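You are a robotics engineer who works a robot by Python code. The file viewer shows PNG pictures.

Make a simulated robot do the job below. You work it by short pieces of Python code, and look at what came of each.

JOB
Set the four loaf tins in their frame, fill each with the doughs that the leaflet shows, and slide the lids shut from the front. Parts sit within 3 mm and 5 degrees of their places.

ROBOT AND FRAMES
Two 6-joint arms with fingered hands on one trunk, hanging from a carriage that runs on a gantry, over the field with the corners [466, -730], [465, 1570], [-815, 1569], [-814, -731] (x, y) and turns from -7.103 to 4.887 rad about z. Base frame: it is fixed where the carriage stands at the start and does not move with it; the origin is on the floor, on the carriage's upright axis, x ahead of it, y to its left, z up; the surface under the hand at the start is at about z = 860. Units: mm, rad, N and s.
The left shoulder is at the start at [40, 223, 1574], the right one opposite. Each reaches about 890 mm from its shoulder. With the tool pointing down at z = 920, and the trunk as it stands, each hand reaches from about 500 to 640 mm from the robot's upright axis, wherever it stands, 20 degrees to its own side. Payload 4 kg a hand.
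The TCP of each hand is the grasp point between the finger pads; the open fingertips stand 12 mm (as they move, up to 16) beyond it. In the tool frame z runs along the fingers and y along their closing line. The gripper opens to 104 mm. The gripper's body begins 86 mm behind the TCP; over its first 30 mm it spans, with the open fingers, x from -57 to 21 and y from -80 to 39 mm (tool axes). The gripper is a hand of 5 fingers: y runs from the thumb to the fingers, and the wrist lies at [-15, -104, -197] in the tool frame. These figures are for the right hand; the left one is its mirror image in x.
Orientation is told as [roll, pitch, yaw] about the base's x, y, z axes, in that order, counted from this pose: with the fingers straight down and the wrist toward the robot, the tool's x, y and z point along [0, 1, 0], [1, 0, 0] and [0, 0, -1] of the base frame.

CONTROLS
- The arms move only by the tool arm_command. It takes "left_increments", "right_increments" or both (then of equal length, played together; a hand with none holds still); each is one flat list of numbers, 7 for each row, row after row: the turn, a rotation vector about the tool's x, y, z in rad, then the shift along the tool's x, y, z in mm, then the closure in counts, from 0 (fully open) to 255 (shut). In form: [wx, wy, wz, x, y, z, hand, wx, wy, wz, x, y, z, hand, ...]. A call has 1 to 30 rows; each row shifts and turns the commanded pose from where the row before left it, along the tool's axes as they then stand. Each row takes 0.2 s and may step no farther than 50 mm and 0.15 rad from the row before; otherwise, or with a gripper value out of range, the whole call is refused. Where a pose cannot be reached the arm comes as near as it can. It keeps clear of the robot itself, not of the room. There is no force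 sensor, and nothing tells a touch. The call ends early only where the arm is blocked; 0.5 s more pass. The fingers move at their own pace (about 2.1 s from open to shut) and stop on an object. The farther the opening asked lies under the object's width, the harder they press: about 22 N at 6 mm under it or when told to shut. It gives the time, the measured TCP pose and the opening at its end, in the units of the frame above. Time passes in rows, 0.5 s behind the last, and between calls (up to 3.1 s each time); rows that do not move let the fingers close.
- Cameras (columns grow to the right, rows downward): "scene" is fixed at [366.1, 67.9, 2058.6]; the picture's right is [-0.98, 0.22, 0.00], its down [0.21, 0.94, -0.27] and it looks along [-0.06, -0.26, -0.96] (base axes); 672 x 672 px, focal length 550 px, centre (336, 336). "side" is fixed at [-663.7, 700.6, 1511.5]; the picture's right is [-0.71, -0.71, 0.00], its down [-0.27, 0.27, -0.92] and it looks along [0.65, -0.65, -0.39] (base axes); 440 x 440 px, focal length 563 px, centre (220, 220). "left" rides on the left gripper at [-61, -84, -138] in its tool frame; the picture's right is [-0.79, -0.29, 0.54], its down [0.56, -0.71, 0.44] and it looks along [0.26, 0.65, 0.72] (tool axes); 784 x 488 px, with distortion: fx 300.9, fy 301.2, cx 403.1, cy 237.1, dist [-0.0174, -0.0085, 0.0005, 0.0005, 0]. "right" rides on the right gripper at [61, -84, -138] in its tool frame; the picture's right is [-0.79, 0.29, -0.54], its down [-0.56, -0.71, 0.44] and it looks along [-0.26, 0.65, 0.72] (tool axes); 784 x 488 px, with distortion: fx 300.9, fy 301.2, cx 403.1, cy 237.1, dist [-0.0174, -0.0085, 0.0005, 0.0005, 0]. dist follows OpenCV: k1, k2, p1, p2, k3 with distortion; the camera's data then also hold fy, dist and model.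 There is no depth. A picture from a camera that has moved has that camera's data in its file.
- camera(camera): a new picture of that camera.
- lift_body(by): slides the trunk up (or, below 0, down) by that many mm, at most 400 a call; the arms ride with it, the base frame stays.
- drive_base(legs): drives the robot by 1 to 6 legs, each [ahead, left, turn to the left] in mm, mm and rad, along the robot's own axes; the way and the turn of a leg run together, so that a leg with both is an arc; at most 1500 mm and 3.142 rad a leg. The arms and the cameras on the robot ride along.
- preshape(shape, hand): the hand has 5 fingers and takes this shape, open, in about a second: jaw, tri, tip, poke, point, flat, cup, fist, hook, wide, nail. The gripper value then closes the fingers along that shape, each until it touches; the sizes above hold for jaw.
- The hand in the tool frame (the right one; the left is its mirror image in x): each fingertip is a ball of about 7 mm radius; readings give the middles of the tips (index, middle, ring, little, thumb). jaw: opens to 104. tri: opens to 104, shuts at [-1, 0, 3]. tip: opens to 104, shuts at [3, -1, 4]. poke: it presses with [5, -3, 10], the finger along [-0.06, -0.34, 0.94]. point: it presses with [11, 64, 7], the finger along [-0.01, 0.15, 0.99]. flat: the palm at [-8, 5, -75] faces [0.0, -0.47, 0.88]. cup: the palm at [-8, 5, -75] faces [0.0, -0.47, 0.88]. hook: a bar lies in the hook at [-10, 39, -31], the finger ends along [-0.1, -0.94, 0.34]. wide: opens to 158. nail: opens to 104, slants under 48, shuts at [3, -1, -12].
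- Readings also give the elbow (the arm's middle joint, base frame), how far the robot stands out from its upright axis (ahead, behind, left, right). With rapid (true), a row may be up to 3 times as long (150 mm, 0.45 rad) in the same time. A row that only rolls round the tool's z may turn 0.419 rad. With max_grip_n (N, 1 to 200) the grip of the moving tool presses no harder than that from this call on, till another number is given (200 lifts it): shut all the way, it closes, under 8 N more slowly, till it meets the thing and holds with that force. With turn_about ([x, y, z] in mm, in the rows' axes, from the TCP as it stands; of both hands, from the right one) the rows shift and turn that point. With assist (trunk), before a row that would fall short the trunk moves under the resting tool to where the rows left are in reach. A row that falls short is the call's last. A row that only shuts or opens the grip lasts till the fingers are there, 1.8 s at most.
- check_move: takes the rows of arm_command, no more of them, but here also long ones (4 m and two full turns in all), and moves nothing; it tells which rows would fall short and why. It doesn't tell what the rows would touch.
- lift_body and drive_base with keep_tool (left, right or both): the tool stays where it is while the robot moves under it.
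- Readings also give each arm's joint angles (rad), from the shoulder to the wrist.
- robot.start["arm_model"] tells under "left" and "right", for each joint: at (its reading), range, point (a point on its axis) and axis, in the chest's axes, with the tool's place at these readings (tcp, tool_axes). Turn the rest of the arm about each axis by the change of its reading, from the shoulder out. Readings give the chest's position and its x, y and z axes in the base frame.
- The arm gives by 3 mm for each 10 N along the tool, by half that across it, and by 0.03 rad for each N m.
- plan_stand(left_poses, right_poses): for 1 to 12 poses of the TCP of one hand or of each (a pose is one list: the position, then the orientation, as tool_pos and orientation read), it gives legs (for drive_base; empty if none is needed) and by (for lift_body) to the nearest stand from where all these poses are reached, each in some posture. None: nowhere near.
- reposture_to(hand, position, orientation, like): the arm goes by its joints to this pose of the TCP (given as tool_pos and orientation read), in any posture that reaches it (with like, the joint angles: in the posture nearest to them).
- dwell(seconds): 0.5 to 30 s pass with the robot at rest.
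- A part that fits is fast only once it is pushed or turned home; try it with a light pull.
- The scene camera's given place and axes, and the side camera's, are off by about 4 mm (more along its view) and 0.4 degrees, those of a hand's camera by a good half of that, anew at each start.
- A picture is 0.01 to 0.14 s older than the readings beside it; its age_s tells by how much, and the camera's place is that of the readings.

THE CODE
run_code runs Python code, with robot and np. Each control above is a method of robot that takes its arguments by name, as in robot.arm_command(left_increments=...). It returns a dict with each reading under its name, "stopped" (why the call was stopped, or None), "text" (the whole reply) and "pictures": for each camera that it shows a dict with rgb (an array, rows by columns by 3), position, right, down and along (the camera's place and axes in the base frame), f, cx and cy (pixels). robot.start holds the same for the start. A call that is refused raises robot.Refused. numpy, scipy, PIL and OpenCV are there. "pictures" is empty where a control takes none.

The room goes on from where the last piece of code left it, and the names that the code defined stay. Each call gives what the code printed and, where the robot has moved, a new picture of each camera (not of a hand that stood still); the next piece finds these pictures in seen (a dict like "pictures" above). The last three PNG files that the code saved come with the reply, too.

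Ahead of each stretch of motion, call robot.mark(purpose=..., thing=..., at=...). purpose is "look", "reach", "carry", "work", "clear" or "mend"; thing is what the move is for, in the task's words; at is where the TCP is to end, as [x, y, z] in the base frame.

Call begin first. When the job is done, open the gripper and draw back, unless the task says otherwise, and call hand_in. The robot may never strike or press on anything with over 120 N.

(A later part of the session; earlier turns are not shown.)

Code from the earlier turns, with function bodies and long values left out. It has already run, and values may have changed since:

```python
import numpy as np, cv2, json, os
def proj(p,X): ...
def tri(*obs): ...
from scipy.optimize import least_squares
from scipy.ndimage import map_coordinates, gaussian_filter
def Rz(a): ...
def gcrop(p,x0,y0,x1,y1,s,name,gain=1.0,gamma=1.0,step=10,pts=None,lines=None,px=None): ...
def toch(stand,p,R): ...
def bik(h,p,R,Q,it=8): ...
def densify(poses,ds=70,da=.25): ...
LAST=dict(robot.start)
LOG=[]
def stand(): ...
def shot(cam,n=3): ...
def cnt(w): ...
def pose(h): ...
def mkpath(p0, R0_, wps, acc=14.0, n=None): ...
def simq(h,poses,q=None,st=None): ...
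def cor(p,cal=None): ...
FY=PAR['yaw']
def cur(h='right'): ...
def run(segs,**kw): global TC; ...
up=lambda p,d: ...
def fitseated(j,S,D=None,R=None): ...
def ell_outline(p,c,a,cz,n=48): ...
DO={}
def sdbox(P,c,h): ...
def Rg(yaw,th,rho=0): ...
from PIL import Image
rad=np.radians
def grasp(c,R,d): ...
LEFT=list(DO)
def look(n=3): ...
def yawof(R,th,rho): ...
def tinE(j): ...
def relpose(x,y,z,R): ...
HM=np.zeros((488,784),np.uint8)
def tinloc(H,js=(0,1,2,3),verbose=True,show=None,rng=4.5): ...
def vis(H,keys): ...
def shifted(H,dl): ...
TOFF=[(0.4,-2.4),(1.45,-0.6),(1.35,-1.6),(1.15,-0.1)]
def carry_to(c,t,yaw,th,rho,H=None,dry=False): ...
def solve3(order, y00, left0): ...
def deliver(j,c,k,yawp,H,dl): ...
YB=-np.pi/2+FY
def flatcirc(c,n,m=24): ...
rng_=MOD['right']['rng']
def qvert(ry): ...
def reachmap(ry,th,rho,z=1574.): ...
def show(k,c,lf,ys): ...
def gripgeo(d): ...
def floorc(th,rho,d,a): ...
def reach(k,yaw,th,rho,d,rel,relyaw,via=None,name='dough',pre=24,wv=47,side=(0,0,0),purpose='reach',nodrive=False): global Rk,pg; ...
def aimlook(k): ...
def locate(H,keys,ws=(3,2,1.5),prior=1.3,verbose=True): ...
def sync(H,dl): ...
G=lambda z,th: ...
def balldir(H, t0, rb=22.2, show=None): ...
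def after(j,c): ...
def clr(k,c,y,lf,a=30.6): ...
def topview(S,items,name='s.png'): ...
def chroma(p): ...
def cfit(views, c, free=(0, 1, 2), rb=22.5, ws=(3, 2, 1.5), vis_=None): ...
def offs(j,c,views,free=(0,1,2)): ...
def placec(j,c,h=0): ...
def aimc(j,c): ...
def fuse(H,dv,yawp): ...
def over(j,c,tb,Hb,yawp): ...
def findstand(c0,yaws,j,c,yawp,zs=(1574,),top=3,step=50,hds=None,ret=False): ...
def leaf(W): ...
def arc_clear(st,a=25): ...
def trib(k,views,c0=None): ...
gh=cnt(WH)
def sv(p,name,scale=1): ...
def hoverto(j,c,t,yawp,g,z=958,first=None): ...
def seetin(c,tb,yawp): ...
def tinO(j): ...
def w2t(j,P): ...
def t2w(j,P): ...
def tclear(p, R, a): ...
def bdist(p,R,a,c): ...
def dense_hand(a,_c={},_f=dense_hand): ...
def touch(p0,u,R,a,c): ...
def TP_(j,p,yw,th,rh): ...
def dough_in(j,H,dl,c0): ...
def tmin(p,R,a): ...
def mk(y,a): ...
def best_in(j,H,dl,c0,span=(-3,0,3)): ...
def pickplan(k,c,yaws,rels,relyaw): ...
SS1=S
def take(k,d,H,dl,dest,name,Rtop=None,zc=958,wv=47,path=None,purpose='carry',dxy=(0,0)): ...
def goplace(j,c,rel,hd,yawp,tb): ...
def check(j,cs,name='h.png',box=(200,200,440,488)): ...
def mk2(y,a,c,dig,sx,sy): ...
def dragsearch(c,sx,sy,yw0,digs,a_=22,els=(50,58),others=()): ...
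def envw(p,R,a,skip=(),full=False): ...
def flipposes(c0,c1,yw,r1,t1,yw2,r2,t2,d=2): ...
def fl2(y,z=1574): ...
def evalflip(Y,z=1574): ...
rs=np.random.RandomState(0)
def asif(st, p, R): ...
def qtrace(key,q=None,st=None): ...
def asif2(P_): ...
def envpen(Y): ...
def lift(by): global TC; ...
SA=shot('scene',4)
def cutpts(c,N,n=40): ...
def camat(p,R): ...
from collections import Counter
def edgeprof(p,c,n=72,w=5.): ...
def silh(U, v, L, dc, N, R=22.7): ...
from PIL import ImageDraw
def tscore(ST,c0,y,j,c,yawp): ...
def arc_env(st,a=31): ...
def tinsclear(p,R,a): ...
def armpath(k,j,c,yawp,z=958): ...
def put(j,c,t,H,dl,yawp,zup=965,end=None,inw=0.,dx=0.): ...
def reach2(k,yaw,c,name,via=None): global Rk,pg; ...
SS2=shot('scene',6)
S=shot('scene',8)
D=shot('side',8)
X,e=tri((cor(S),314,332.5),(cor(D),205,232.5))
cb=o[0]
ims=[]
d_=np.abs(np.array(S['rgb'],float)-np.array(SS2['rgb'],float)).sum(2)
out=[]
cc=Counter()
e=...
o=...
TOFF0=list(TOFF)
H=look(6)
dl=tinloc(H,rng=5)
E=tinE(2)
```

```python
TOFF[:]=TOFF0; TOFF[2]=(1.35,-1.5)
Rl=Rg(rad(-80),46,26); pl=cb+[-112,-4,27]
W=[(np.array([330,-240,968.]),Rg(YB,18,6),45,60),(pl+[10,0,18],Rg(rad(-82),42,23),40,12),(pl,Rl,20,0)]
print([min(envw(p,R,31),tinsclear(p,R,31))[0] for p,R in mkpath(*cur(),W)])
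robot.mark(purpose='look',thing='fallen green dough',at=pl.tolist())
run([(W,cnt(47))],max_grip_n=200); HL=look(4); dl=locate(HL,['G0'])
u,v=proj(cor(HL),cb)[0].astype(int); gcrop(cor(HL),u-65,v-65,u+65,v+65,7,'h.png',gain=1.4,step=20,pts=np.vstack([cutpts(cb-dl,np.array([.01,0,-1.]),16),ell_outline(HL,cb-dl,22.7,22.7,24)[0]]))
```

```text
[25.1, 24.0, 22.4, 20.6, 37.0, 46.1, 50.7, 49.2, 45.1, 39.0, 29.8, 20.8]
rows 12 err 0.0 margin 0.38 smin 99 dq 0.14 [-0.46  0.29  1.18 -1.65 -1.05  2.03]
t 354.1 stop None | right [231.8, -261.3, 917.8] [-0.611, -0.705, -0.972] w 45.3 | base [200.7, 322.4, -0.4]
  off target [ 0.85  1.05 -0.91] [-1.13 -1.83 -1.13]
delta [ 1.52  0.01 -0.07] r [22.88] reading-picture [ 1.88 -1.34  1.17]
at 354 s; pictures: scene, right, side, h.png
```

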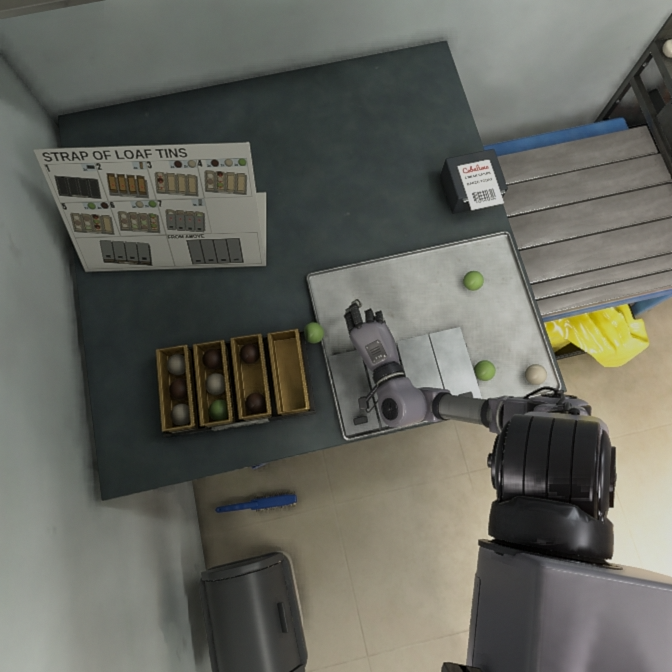

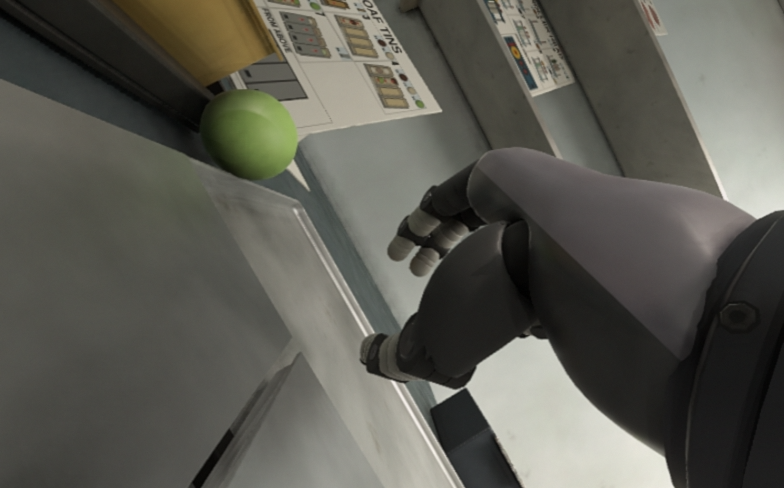

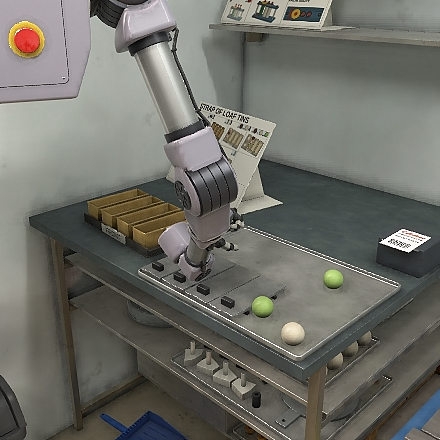

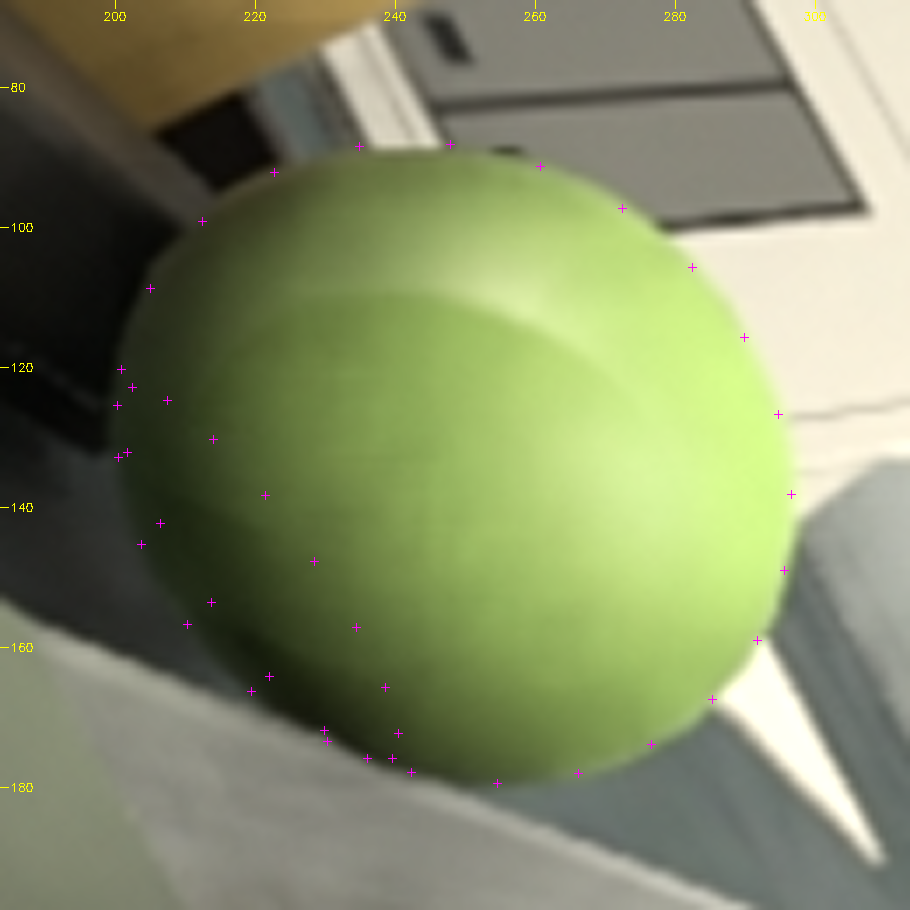

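```python
S=shot('scene',12); D=shot('side',12); HL=look(8)
def edgeprof(p,c,n=72,feat=None):
    q=cor(p); v=c-q['position']; L=np.linalg.norm(v); v/=L; a=np.cross(v,[0,0,1.]); a/=np.linalg.norm(a); b=np.cross(v,a); t=np.linspace(0,2*np.pi,n,endpoint=False)
    U=np.outer(np.cos(t),a)+np.outer(np.sin(t),b); rr=np.arange(15,28,.1); P=c+U[:,None]*rr[None,:,None]; uv=proj(q,P.reshape(-1,3)).reshape(n,-1,2)
    im=np.array(p['rgb'],float); f=np.stack([map_coordinates(im[...,k],[uv[...,1],uv[...,0]],order=1,mode='nearest') for k in range(3)],2)
    w=8 if p['cam']=='right' else 22
    f=np.sqrt(f+2); gd=np.linalg.norm(f[:,w:]-f[:,:-w],axis=2); gd=gd**4; rm=rr[w//2:-w//2]; i=gd.argmax(1); m=abs(rm[None]-rm[i][:,None])<w*.12; r=(gd*m*rm).sum(1)/(gd*m).sum(1); return U,v,L,r
def plotprof(EP,name='a.png'):
    im=Image.new('RGB',(1000,260*len(EP)),'white'); dr=ImageDraw.Draw(im)
    for n_,(U,v,L,r) in enumerate(EP):
        t=np.linspace(0,2*np.pi,len(r),endpoint=False); A=np.c_[np.ones_like(t),np.cos(t),np.sin(t)]; s=least_squares(lambda x:(A@x-r)/.15,[22.7,0,0],loss='cauchy').x; e=r-A@s; print(n_,s.round(2),'toward camera',(-v).round(2))
        for i,x in enumerate(e): y=110+260*n_-np.clip(x,-3,2)*40; dr.ellipse([20+i*13-3,y-3,20+i*13+3,y+3],fill='black')
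        dr.line([0,110+260*n_,1000,110+260*n_],fill='red'); dr.line([0,150+260*n_,1000,150+260*n_],fill='pink')
        for i in range(0,72,9): dr.text((20+i*13,240+260*n_),str(U[i].round(1)),fill='blue')
    im.save(name)
plotprof([edgeprof(HL,cb-dl),edgeprof(S,cb),edgeprof(D,cb)])
```

```text
0 [23.2  -0.08  0.03] toward camera [-0.4   0.9   0.17]
1 [22.76 -0.22 -0.38] toward camera [0.02 0.27 0.96]
2 [23.55 -1.9   1.62] toward camera [-0.66  0.63  0.41]
at 354 s; pictures: a.png
```

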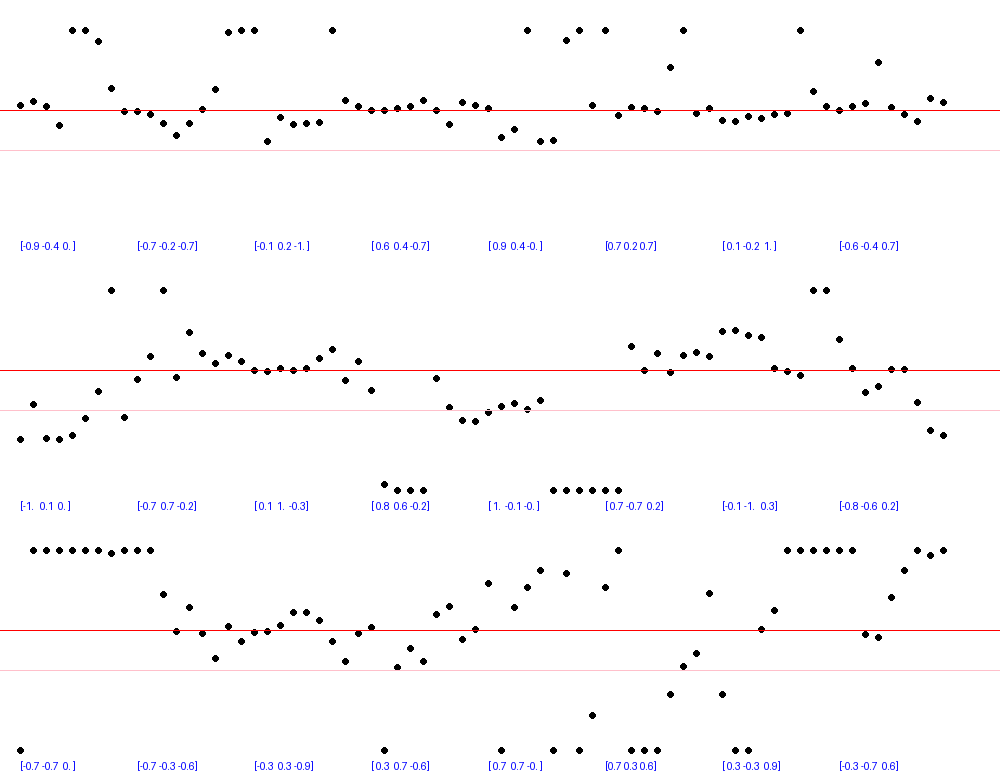

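```python
out=[]; cc=Counter()
for i in range(9000):
    yw,th_,rh=rs.uniform([-20,0,15],[50,50,58]); off=rs.uniform([-90,-130,0],[60,-30,45]); R=Rg(rad(yw),th_,rh); p=cb+off
    q=camat(p,R); v=q['position']-cb; el=np.degrees(np.arcsin(v[2]/np.linalg.norm(v))); az=np.degrees(np.arctan2(v[1],v[0]))%360
    if el>13 or not 195<az<225: cc['dir']+=1; continue
    uv=proj(q,ell_outline(q,cb,25,25,12)[0]).round().astype(int)
    if (uv<3).any() or (uv[:,0]>780).any() or (uv[:,1]>484).any() or (HM[uv[:,1],uv[:,0]]>0).any(): cc['occ']+=1; continue
    cl=min(envw(p,R,31),tinsclear(p,R,31))
    if cl[0]<15 or (leaf(p+dense_hand(31)[0][:,:3]@R.T)).min()<40: cc['env']+=1; continue
    e=simq('right',densify([cur(),(p,R)],40,.15))
    if e[0]>1: cc['ik']+=1; continue
    out.append((round(el),round(az),round(np.linalg.norm(v)),np.round([yw,th_,rh]).tolist(),off.round().tolist(),cl,np.round(e[1:4],2).tolist(),e[4].round(2)))
    if len(out)>60: break
print(cc)
for o in sorted(out,key=lambda o:o[0]-.4*min(o[6][1],60)-.2*min(o[5][0],25)-20*min(o[6][0],.3))[:8]: print(o)
```

```text
Counter({'dir': 7448, 'env': 654, 'occ': 478, 'ik': 420})
at 354 s; pictures: none, as the robot has not moved
```

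```python
cand=[]
for i in range(9000):
    yw,th_,rh=rs.uniform([-20,0,15],[50,50,58]); off=rs.uniform([-90,-130,0],[60,-30,45]); R=Rg(rad(yw),th_,rh); p=cb+off
    q=camat(p,R); v=q['position']-cb; el=np.degrees(np.arcsin(v[2]/np.linalg.norm(v))); az=np.degrees(np.arctan2(v[1],v[0]))%360
    if el>15 or not 190<az<225: continue
    uv=proj(q,ell_outline(q,cb,25,25,12)[0]).round().astype(int)
    if (uv<3).any() or (uv[:,0]>780).any() or (uv[:,1]>484).any() or (HM[uv[:,1],uv[:,0]]>0).any(): continue
    cl=min(envw(p,R,31),tinsclear(p,R,31))
    if cl[0]>15 and (leaf(p+dense_hand(31)[0][:,:3]@R.T)).min()>40: cand.append((p,R,round(el),round(az),round(np.linalg.norm(v)),np.round([yw,th_,rh]).tolist(),off.round().tolist(),cl))
    if len(cand)>150: break
tt=[toch(stand(),c[0],c[1]) for c in cand]; Pp=np.array([t[0] for t in tt]); Rr=np.array([t[1] for t in tt])
for seed in ([-.4,.5,1.2,-2.2,-.6,1.5],[-.4,.5,1.2,2.4,-.6,-2.5],[-.4,.5,1.2,.8,.7,-1.]):
    Q,e,s,P=bik('right',Pp,Rr,np.tile(seed,(len(cand),1)),40); mg=np.minimum(Q-rng_[:,0],rng_[:,1]-Q).min(1); ok=np.where(e<1)[0]; print(seed,len(ok))
    for i in sorted(ok,key=lambda i:-min(s[i],300*mg[i]))[:3]: print('  ',cand[i][2:],round(s[i]),Q[i].round(2))
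```

```text
[-0.4, 0.5, 1.2, -2.2, -0.6, 1.5] 0
[-0.4, 0.5, 1.2, 2.4, -0.6, -2.5] 7
   (15, 198, 218, [21.0, 20.0, 40.0], [-43.0, -125.0, 18.0], (18.4, 'rim', 'th0.0')) 30 [-0.    0.84  0.59  2.49 -1.04 -2.82]
   (13, 195, 255, [31.0, 7.0, 46.0], [-84.0, -126.0, 14.0], (20.0, 'rim', 'th0.0')) 49 [-0.2   0.89  0.78  2.57 -0.88 -2.95]
   (14, 199, 238, [38.0, 3.0, 48.0], [-61.0, -129.0, 15.0], (23.5, 'rim', 'th0.0')) 51 [-0.17  0.88  0.82  2.48 -0.84 -2.96]
[-0.4, 0.5, 1.2, 0.8, 0.7, -1.0] 11
   (10, 190, 193, [19.0, 16.0, 57.0], [-34.0, -115.0, 24.0], (28.6, 'rim', 'th0.0')) 52 [-0.2   0.61  0.7  -0.27  0.86 -0.35]
   (14, 190, 145, [20.0, 20.0, 50.0], [20.0, -90.0, 15.0], (17.9, 'tins', 'idx2.3')) 51 [-0.07  0.58  0.61 -0.5   0.92 -0.14]
   (12, 191, 190, [21.0, 22.0, 55.0], [-20.0, -97.0, 36.0], (41.2, 'ball', 'idx2.0')) 50 [-0.18  0.62  0.66 -0.37  1.   -0.27]
at 354 s; pictures: none, as the robot has not moved
```

```python
def framec(p,R,a):
    S,nm=dense_hand(a); P=(p+S[:,:3]@R.T-[532.7,-191.3,0])@Rz(FY); v=sdbox(P,[0,0,873],[167,97,12])-S[:,3]; return round(float(v.min()),1),'frame',nm[v.argmin()]
def allc(p,R,a,skip=()): return min(envw(p,R,a,skip),tinsclear(p,R,a),framec(p,R,a))
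dd=.5; R1=Rg(rad(-92),35,-4); pg=grasp(cb,R1,dd); Rk=R1
print(envw(pg,R1,31,('G0',),True),tinsclear(pg,R1,31),framec(pg,R1,31))
W=[(cb+[-70,10,62],Rg(rad(-86),38,8),30,25),(pg-48*R1[:,2]+[-8,0,4],R1,30,15),(pg-26*R1[:,2],R1,20,0)]
print([(allc(p,R,31,('G0',))[0],bdist(p,R,31,cb)[0]) for p,R in mkpath(*cur(),W)])
robot.mark(purpose='mend',thing='fallen green dough',at=pg.tolist())
run([(W,cnt(47))]); H,dl=aimlook('G0')
```

```text
{'ball': (274.8, 'wrist1.0'), 'rim': (8.7, 'th0.3'), 'floor': (5.1, 'th0.0'), 'lid': (15.3, 'th1.2'), 'box': (400.8, 'lit2.0')} (10.1, 'tins', 'cam0.0') (7.8, 'frame', 'th1.0')
[(27.1, 70.28), (31.1, 69.27), (37.1, 67.44), (43.1, 66.61), (47.3, 60.71), (45.0, 48.28), (38.2, 35.23), (31.5, 28.48), (19.0, 16.62), (14.1, 11.21)]
rows 10 err 0.0 margin 0.52 smin 100 dq 0.09 [-0.26  0.13  1.24 -1.39 -1.04  2.16]
t 356.6 stop None | right [343.5, -239.2, 913.9] [0.078, -0.61, -1.657] w 45.3 | base [200.7, 322.4, -0.4]
  off target [ 0.82  1.34 -1.97] [-0.34  5.92 -6.59]
delta [ 1.05 -0.4  -0.15] r [22.73] reading-picture [ 0.59  0.44 -0.93]
at 357 s; pictures: scene, right, side, h.png
```

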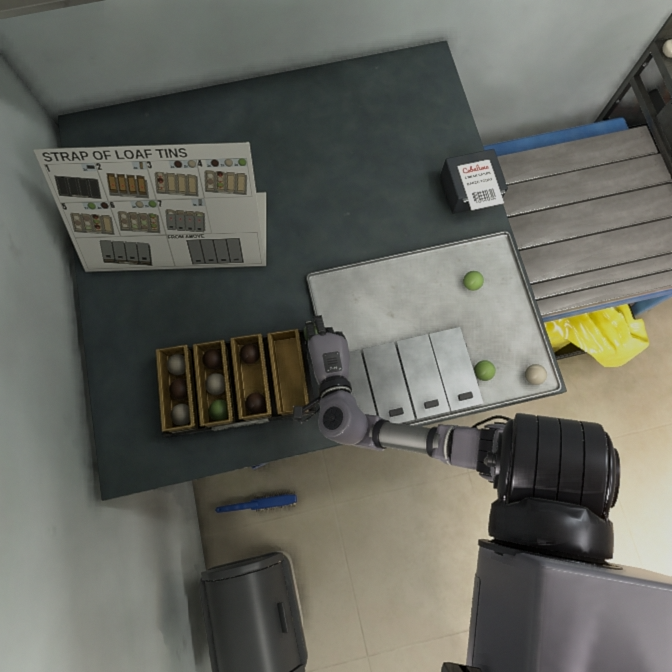

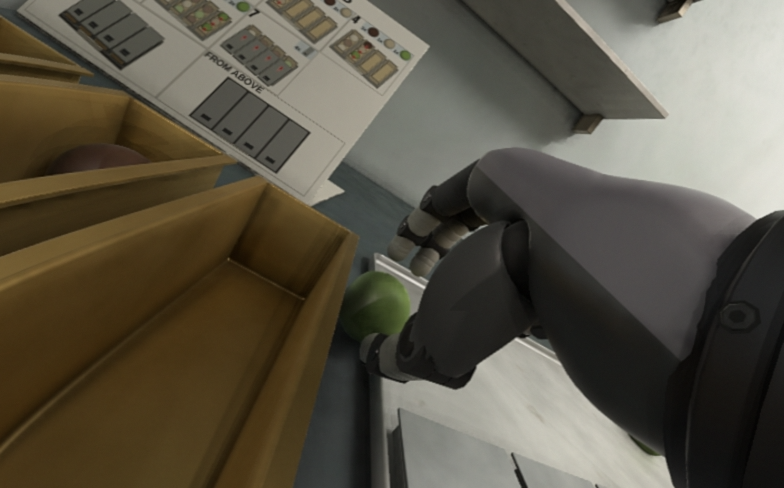

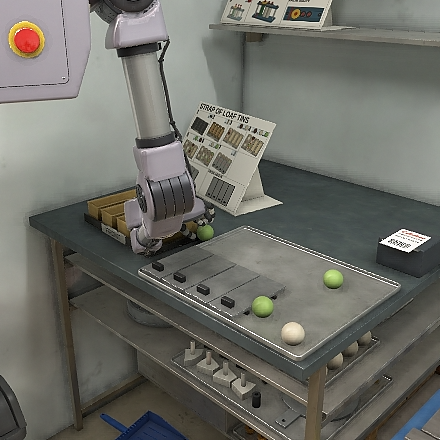

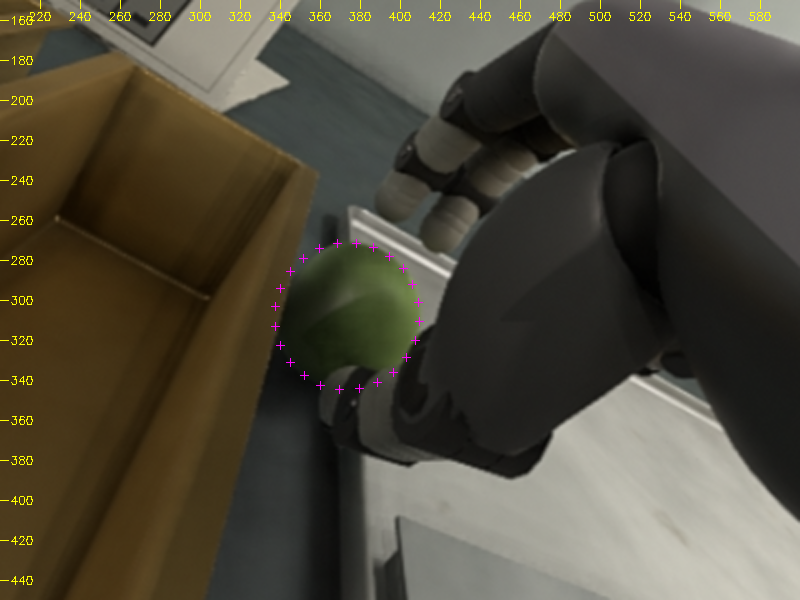

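```python
sync(H,dl); run([([(pg,R1,12,0)],cnt(47)),(1,cnt(47)),(1,gh)],max_grip_n=6); print(LAST['right_fingertips'],LAST['right_gripper_width'])
Ha=look(2); ta=balldir(Ha,gripgeo(dd)[1]); assert np.linalg.norm(ta-gripgeo(dd)[1])<4
R2=Rg(rad(-100),-10,-8); c2=np.array([262,-282,881.6]); p2=c2-R2@ta; robot.mark(purpose='mend',thing='fallen green dough',at=p2.tolist())
Ra=Rg(rad(-93),30,-4)
W=[(up(pg,7),R1,8,4),(cb+[-6,-2,17]-Ra@ta,Ra,16,8),(up(p2,20),R2,35,8),(up(p2,7),R2,10,0)]
print([allc(p,R,24,('G0',))[0] for p,R in mkpath(*cur(),W)])
run([(W,gh)]); print(LAST['right_fingertips'],LAST['right_gripper_width'])
Hc=look(2); tc=balldir(Hc,gripgeo(dd)[1]); cc_=Hc['tool'][0]+Hc['tool'][1]@tc+[1.2,-1,0]; print(cc_)
D=shot('side',12)
u,v=proj(cor(D),cc_)[0].round().astype(int); gcrop(cor(D),u-22,v-22,u+22,v+22,16,'b.png',gain=1.1,step=6,pts=ell_outline(D,cc_,22.7,22.7,16)[0])
Image.fromarray(np.hstack([gcrop(cor(h_),320,230,450,360,4,None,gain=1.3) for h_ in (Ha,Hc)])).save('h.png')
```

```text
rows 5 err 0.0 margin 0.53 smin 94 dq 0.05 [-0.2   0.15  1.1  -1.41 -1.01  2.24]
t 358.7 stop None | right [343.1, -256.5, 894.9] [0.088, -0.613, -1.653] w 37.4 | base [200.7, 322.4, -0.4]
  off target [-0.54 -1.    0.27] [-4.02 -2.    3.14]
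[[8.2, 25.6, 4.2], [-10.2, 26.4, 3.6], [-26.1, -6.9, -60.0], [-41.7, -10.8, -64.7], [-0.3, -26.2, 2.9]] 37.4
ball in tool [-3.22  0.16  3.28] r 22.61 n 30 med 1.22
   -> [-3.46  0.48  3.82]
[9.7, 12.9, 18.3, 17.5, 19.6, 25.1, 30.7, 29.9, 26.7, 20.3, 11.7]
rows 11 err 0.0 margin 0.55 smin 97 dq 0.19 [-0.42  0.56  1.57  0.04 -0.98  1.65]
t 361.4 stop None | right [264.7, -283.2, 891.3] [0.144, 0.173, -1.717] w 36.1 | base [200.7, 322.4, -0.4]
  off target [-0.12 -0.51 -1.59] [-0.15 -2.22  3.41]
[[7.7, 24.6, 3.9], [-9.9, 24.6, 3.1], [-26.4, -3.9, -64.8], [-42.7, -6.7, -70.7], [-0.1, -24.8, 1.0]] 36.1
ball in tool [-2.57 -0.4   3.89] r 22.12 n 45 med 0.89
   -> [-3.08  0.26  5.02]
[ 262.41 -283.26  887.48]
at 361 s; pictures: scene, right, side, b.png, h.png
```

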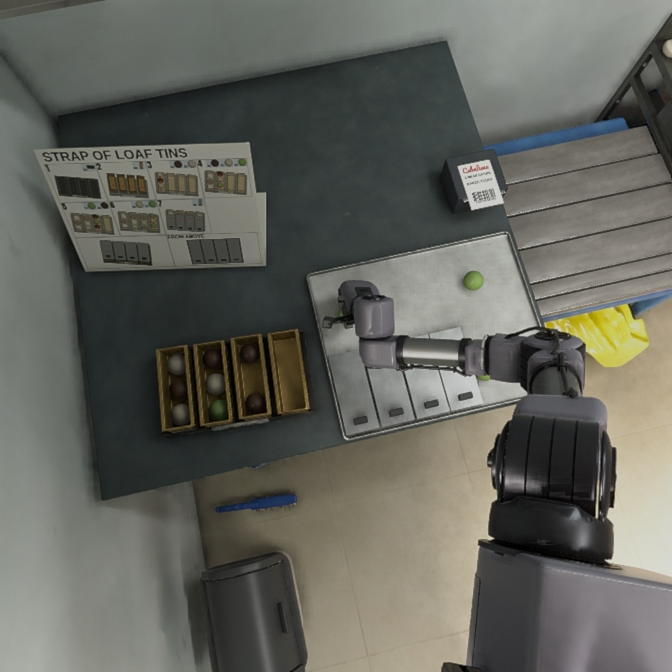

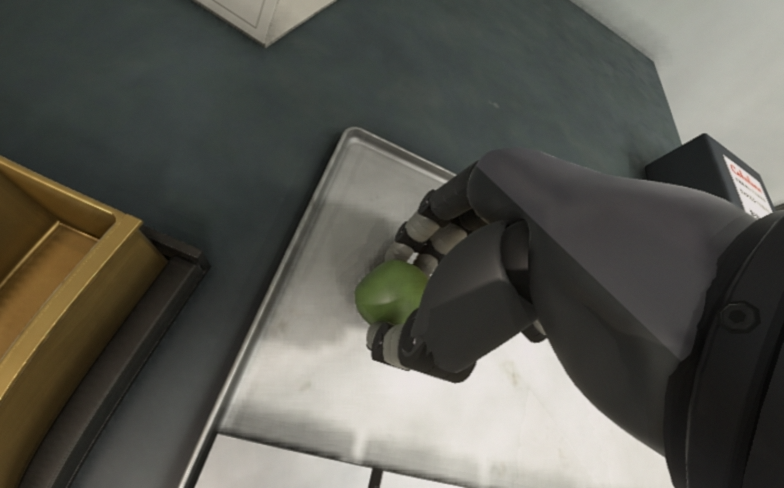

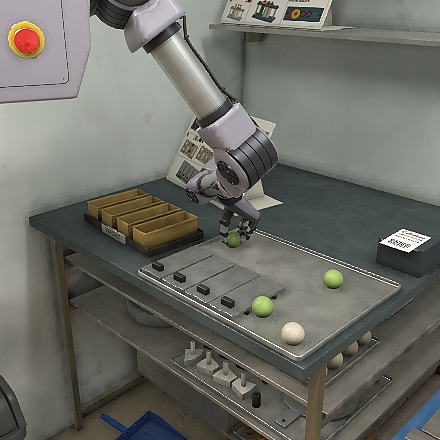

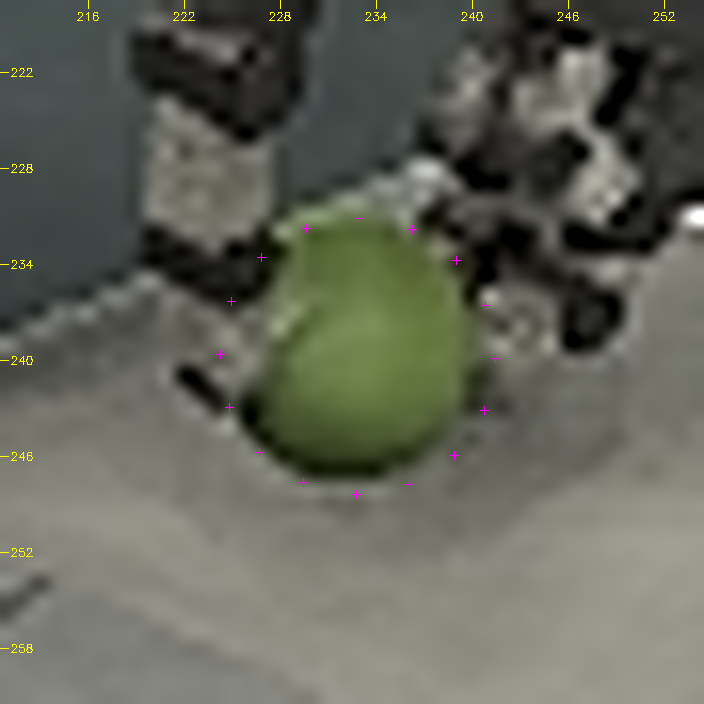

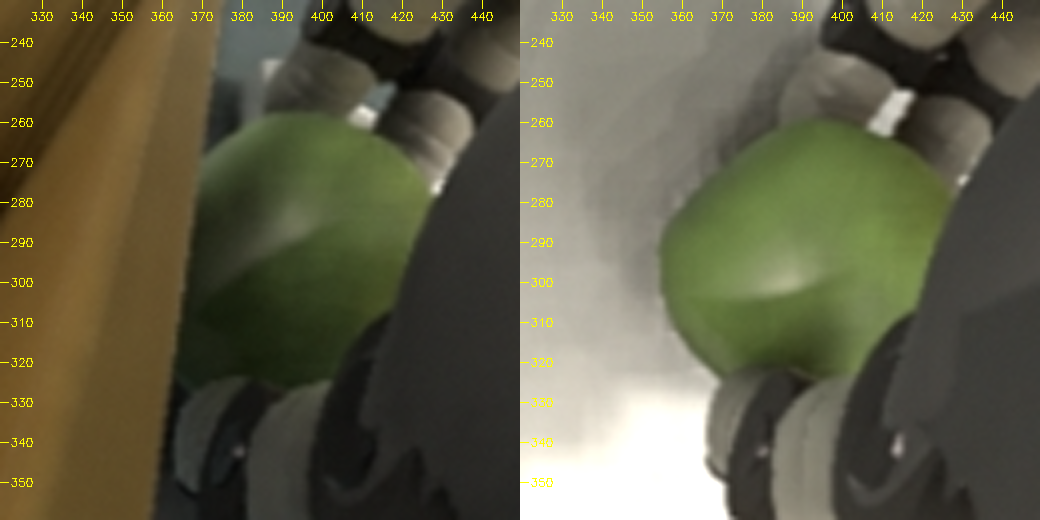

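```python
Hc=look(8)
def silpts(p,c,N,R=22.7):
    # outline of the cut sphere as a convex hull in the picture
    import cv2
    G=rs0; G=G[G@N<=17/R]; P=np.vstack([c+R*G,cutpts(c,N,60)]); uv=proj(cor(p),P).astype(np.float32); i=cv2.convexHull(uv,returnPoints=False)[:,0]; return P[i]
rs0=np.random.RandomState(3).randn(30000,3); rs0/=np.linalg.norm(rs0,axis=1)[:,None]
cH=cb-dl; cC=Hc['tool'][0]+Hc['tool'][1]@np.array([-1.5,.5,4.2])
plotprof([edgeprof(H,cH),edgeprof(Hc,cC)])
u,v=proj(cor(H),cH)[0].astype(int); a=gcrop(cor(H),u-50,v-50,u+50,v+50,7,None,gain=2.2,step=20,pts=ell_outline(H,cH,22.7,22.7,24)[0])
u,v=proj(cor(Hc),cC)[0].astype(int); b=gcrop(cor(Hc),u-50,v-50,u+50,v+50,7,None,gain=1.4,step=20,pts=ell_outline(Hc,cC,22.7,22.7,24)[0])
Image.fromarray(np.hstack([a,b])).save('h.png')
```

```text
0 [22.85  0.2   0.1 ] toward camera [0.31 0.84 0.45]
1 [21.08 -0.21 -0.16] toward camera [0.26 0.3  0.92]
at 361 s; pictures: a.png, h.png
```

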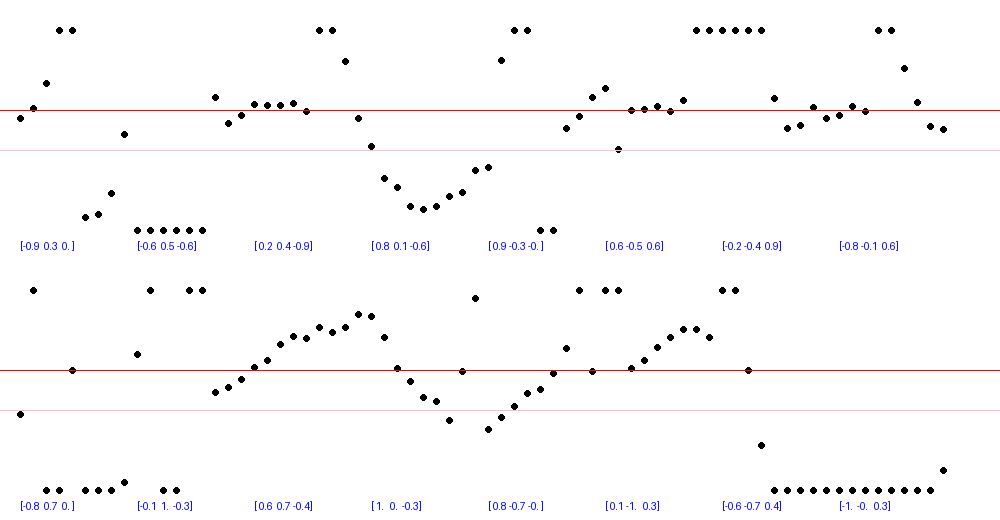

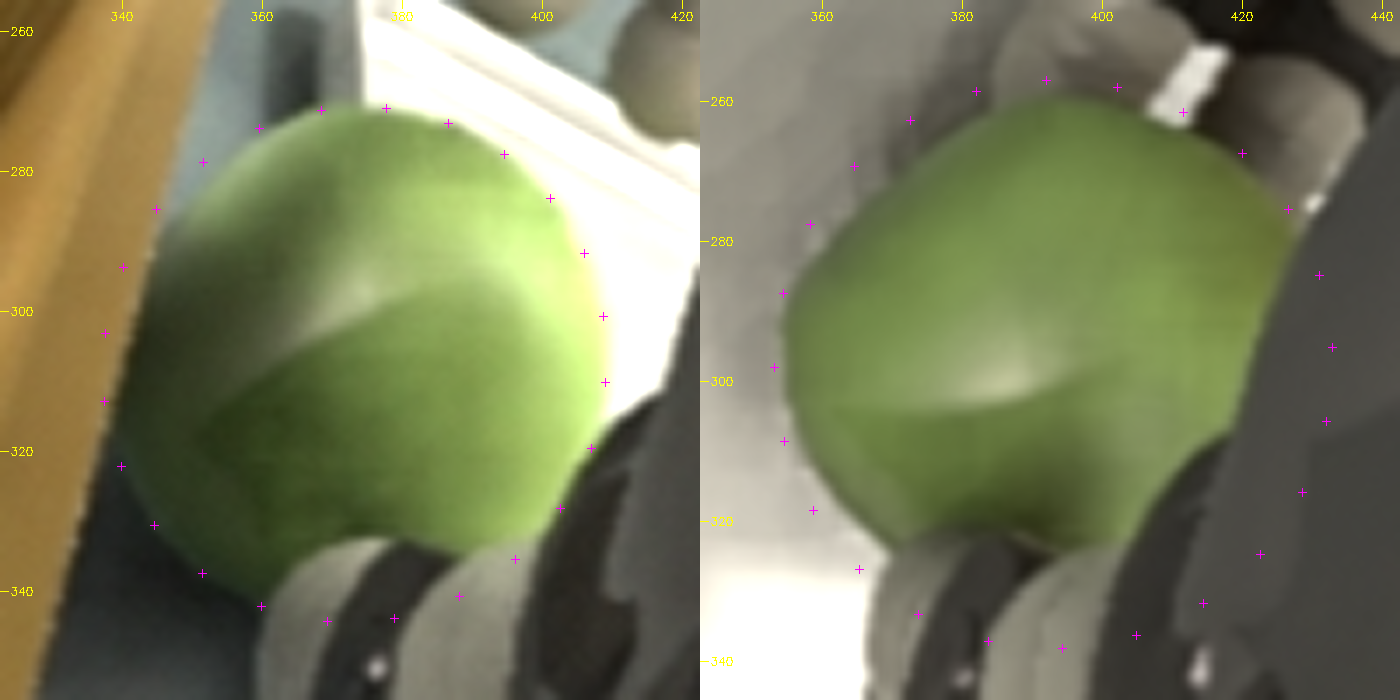

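```python
def suppd(p,c,N,uv,R=22.7):
    # signed distance (mm) of the rays through uv from the cut sphere's outline
    q=cor(p); out=[]; G=rs0[:6000]; P=np.vstack([c+R*G[G@N<=17/R],cutpts(c,N,60)])
    from scipy.spatial import ConvexHull
    eq=ConvexHull(proj(q,P)).equations; return (np.array(uv)@eq[:,:2].T+eq[:,2]).max(1)
uvH=[(346.5,288),(350,283.6),(354,279.6),(358,276),(363,273)]; uvH0=[(372,270.8),(386,273),(399,282),(408.8,302),(343,328),(352,338)]
uvC=[(356,286.5),(362,279.5),(370,271.5),(378,265),(386,260.5)]
Rin=Ha['tool'][1]; res=[]
for az in range(-90,11,6):
    for el in range(-40,41,6):
        N=np.array([np.cos(rad(el))*np.cos(rad(az)),np.cos(rad(el))*np.sin(rad(az)),np.sin(rad(el))]); e=suppd(H,cH,N,uvH); res.append((round(float(np.sqrt((e**2).mean())),2),az,el))
print(sorted(res)[:10], suppd(H,cH,np.array([0,-1.,0.01]),uvH0).round(1))
```

```text
[(0.28, 0, 14), (0.39, -30, -4), (0.41, -36, 2), (0.48, 0, 20), (0.51, 0, 8), (0.59, -36, -4), (0.59, -30, -10), (0.7, 6, 8), (0.72, -24, -10), (0.77, 6, 14)] [ 0.1 -0.  -0.4 -0.1 -0.2  0.2]
at 361 s; pictures: none, as the robot has not moved
```

```python
Np=np.array([.848,-.53,-.035]); Nt=Rin.T@Np; print(Nt, suppd(Hc,cC,Hc['tool'][1]@Nt,uvC).round(1)); t_=np.array([-1.8,.4,4.3])
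S_,nm_=dense_hand(27)
for rh in (50,55,60,65,70):
    print(rh,[(th_,round(float(np.degrees(np.arccos(-(Rg(0,th_,rh)@Nt)[2])))),round(float(-(((S_[:,:3]-t_)@Rg(0,th_,rh).T)[:,2]-S_[:,3]).min()),1)) for th_ in (-30,-25,-20,-15,-10,0)])
```

```text
[0.86 0.35 0.37] [ 0.5 -0.9 -2.1 -3.  -2.8]
50 [(-30, 12, 23.1), (-25, 14, 21.7), (-20, 16, 20.3), (-15, 19, 18.9), (-10, 21, 17.4), (0, 26, 14.5)]
55 [(-30, 8, 22.7), (-25, 11, 21.5), (-20, 13, 20.3), (-15, 16, 19.0), (-10, 19, 17.7), (0, 24, 15.1)]
60 [(-30, 7, 22.3), (-25, 9, 21.3), (-20, 12, 20.2), (-15, 14, 19.1), (-10, 17, 17.9), (0, 22, 15.6)]
65 [(-30, 8, 21.7), (-25, 10, 20.8), (-20, 12, 19.9), (-15, 14, 19.0), (-10, 16, 18.0), (0, 21, 20.8)]
70 [(-30, 12, 26.4), (-25, 13, 26.7), (-20, 14, 27.4), (-15, 16, 28.5), (-10, 18, 30.1), (0, 21, 34.3)]
at 361 s; pictures: none, as the robot has not moved
```

```python
out=[]
for yw in (-130,-115,-100,-85,-70,-55):
    for x_ in (80,130,180,230):
        for y_ in (-270,-310,-345):
            R2=Rg(rad(yw),-14,58); c2=np.array([x_,y_,885.5]); p2=c2-R2@t_; f=envw(p2,R2,29,('G0',),True); S2,n2=dense_hand(29); P=p2+S2[:,:3]@R2.T
            cam=(P[:,2]-S2[:,3])[[q.startswith('cam') for q in n2]].min()
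            cl=min(f['ball'][0],f['rim'][0],f['lid'][0],tinsclear(p2,R2,29)[0],framec(p2,R2,29)[0])
            if cl<14: continue
            e=simq('right',densify([cur(),(up(cur()[0],15),cur()[1]),(up(p2,18),R2),(p2,R2)],40,.15))
            if e[0]<1: out.append((round(min(e[2],e[1]*300)),yw,x_,y_,cl,round(cam),f['floor'],e[4].round(2)))
for o in sorted(out,key=lambda o:-o[0])[:8]: print(o)
```

```text
(105, -55, 230, -270, 16.0, 892, (1.3, 'idx0.0'), array([-0.1 ,  0.2 ,  1.07, -0.9 , -1.29,  0.76]))
(89, -70, 80, -345, 14.2, 892, (1.3, 'idx0.0'), array([-0.18,  0.46,  0.96, -0.55, -1.26,  0.89]))
(84, -85, 80, -310, 33.7, 892, (1.3, 'idx0.0'), array([-0.1 ,  0.44,  0.92, -0.43, -1.46,  0.96]))
(83, -70, 130, -345, 14.2, 892, (1.3, 'idx0.0'), array([-0.05,  0.41,  0.88, -0.61, -1.29,  0.86]))
(78, -100, 80, -270, 33.4, 892, (1.3, 'idx0.0'), array([-0.05,  0.42,  0.9 , -0.29, -1.64,  1.07]))
(76, -85, 130, -310, 28.7, 892, (1.3, 'idx0.0'), array([ 0.03,  0.38,  0.82, -0.51, -1.48,  0.94]))
(73, -70, 180, -345, 14.2, 892, (1.3, 'idx0.0'), array([ 0.09,  0.35,  0.77, -0.68, -1.29,  0.85]))
(70, -100, 130, -270, 23.2, 892, (1.3, 'idx0.0'), array([ 0.09,  0.37,  0.79, -0.37, -1.65,  1.06]))
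at 361 s; pictures: none, as the robot has not moved
```

```python
R2=Rg(rad(-58),-14,58); c2=np.array([215,-274,885.5]); p2=c2-R2@t_; p,R=cur(); sync(Hc,np.array([1.2,-.6,0]))
p,R=cur(); W=[(up(p,12),R,12,6),(up(p2,16),R2,32,8),(up(p2,2.5),R2,8,0)]
print([allc(p,R,25,('G0',))[0] for p,R in mkpath(*cur(),W)],envw(p2,R2,29,('G0',),True))
robot.mark(purpose='mend',thing='fallen green dough',at=p2.tolist())
run([(W,gh)]); print(LAST['right_fingertips'],LAST['right_gripper_width'])
Hc=look(4); cc_=Hc['tool'][0]+Hc['tool'][1]@t_; print(cc_,pose('right')[0]+Hc['tool'][1]@t_)
D=shot('side',12)
u,v=proj(cor(D),cc_)[0].round().astype(int); gcrop(cor(D),u-22,v-22,u+22,v+22,16,'b.png',gain=1.1,step=6,pts=ell_outline(D,cc_,22.7,22.7,16)[0])
gcrop(cor(Hc),320,230,450,360,6,'h.png',gain=1.5,pts=cutpts(cc_,Hc['tool'][1]@Nt,16))
```

```text
[22.1, 24.3, 25.4, 25.1, 24.6, 24.1, 23.6, 23.0, 22.4, 21.7, 21.1, 20.4, 19.7, 19.0, 18.4, 11.2, 4.6] {'ball': (222.5, 'th0.0'), 'rim': (18.3, 'cam0.0'), 'floor': (1.3, 'idx0.0'), 'lid': (13.9, 'cam0.0'), 'box': (314.3, 'mid0.0')}
rows 17 err 0.0 margin 0.62 smin 106 dq 0.09 [-0.1   0.22  1.08 -0.86 -1.32  0.77]
t 365.1 stop None | right [220.0, -271.7, 888.6] [-1.022, 0.125, -1.221] w 35.8 | base [200.7, 322.4, -0.4]
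  off target [ 0.78  0.43 -0.14] [-2.06 -4.71 -0.81]
[[7.8, 24.8, 4.1], [-9.9, 24.6, 3.1], [-26.4, -3.9, -64.8], [-42.7, -6.7, -70.7], [-0.1, -24.8, 1.0]] 35.8
[ 214.93 -272.79  887.17] [ 215.77 -273.57  887.85]
at 365 s; pictures: scene, right, side, b.png, h.png
```

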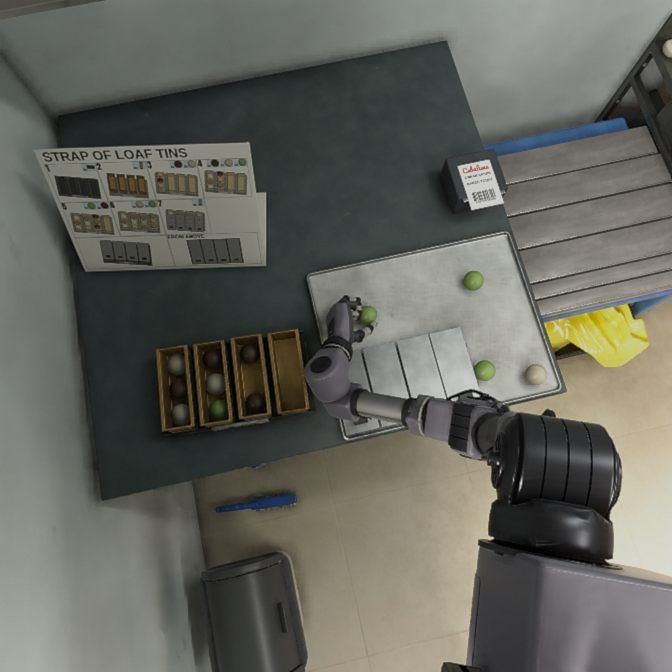

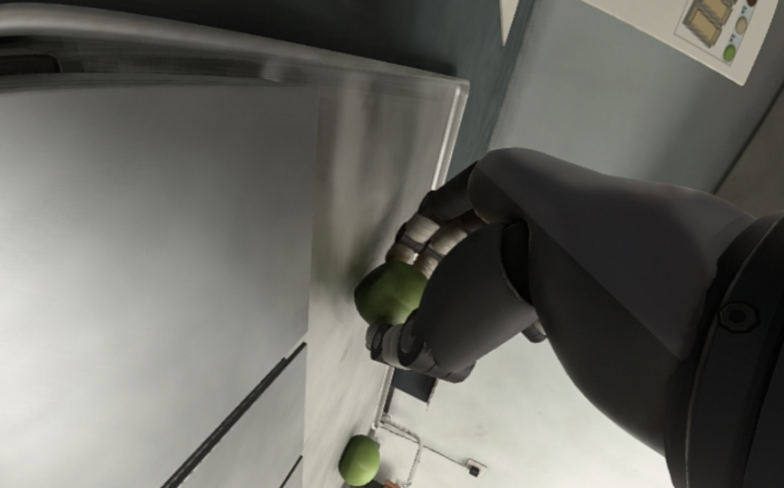

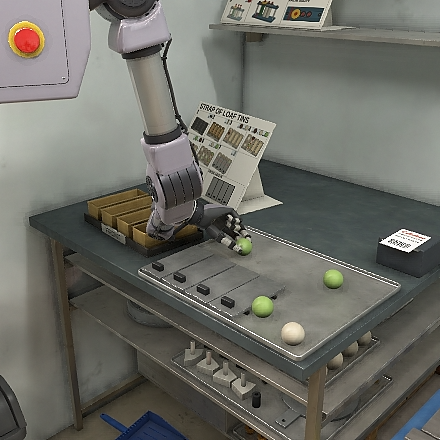

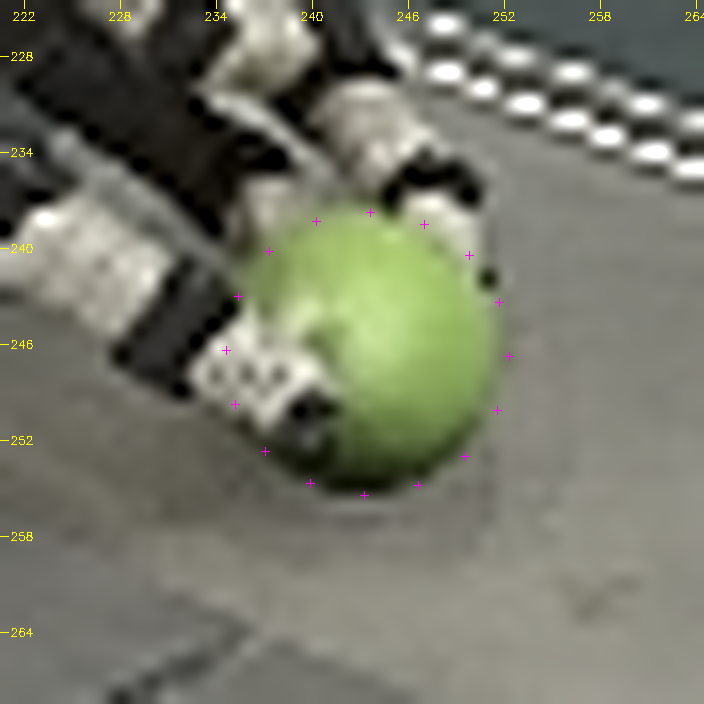

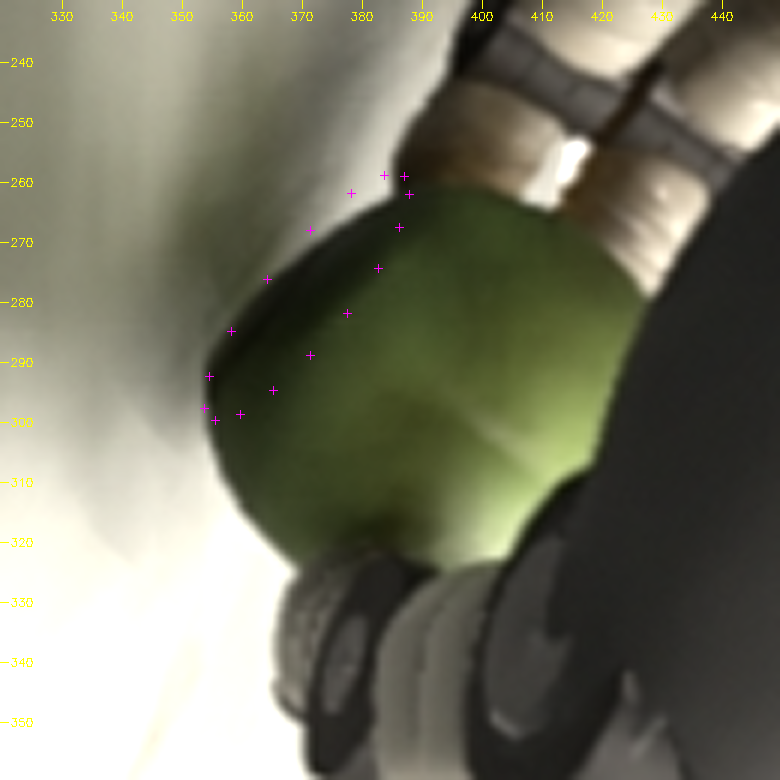

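```python
p,R=cur(); run([([(up(p,-2.2),R,3,0)],gh)])
p,R=cur(); pu=p-30*R[:,2]+[0,0,8]; robot.mark(purpose='clear',thing='green dough',at=pu.tolist())
run([(1,cnt(50)),(2,cnt(50)),([(pu,R,14,0)],cnt(50))],max_grip_n=200)
H=look(3); S=shot('scene',6); D=shot('side',6); DO['G0']=np.array([215,-275,882.])
o=trib('G0',[H,D]); print(o,trib('G0',[H,S]),trib('G0',[D,S])); c_=o[0]
u,v=proj(cor(H),c_)[0].astype(int); gcrop(cor(H),u-60,v-60,u+60,v+60,7,'h.png',gain=1.8,step=20,pts=np.vstack([cutpts(c_,np.array([.01,0,-1.]),16),ell_outline(H,c_,22.7,22.7,24)[0]]))
```

```text
rows 1 err 0.0 margin 0.62 smin 105 dq 0.01 [-0.1   0.22  1.07 -0.86 -1.32  0.77]
t 365.6 stop None | right [219.9, -272.3, 887.7] [-1.02, 0.124, -1.222] w 35.8 | base [200.7, 322.4, -0.4]
  off target [ 0.68 -0.17  1.16] [-2.32 -6.92 -2.06]
rows 7 err 0.0 margin 0.60 smin 105 dq 0.03 [-0.08  0.2   1.15 -0.87 -1.39  0.7 ]
t 368.4 stop None | right [245.5, -263.1, 909.7] [-1.02, 0.126, -1.222] w 49.8 | base [200.7, 322.4, -0.4]
  off target [ 1.49  2.1  -0.26] [-0.45 -6.23 -2.07]
(array([ 217.18, -270.04,  887.31]), [1.3, 1.3]) (array([ 220.36, -268.93,  889.55]), [0.9, 0.9]) (array([ 219.87, -271.68,  884.2 ]), [0.6, 0.6])
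at 368 s; pictures: scene, right, side, h.png
```

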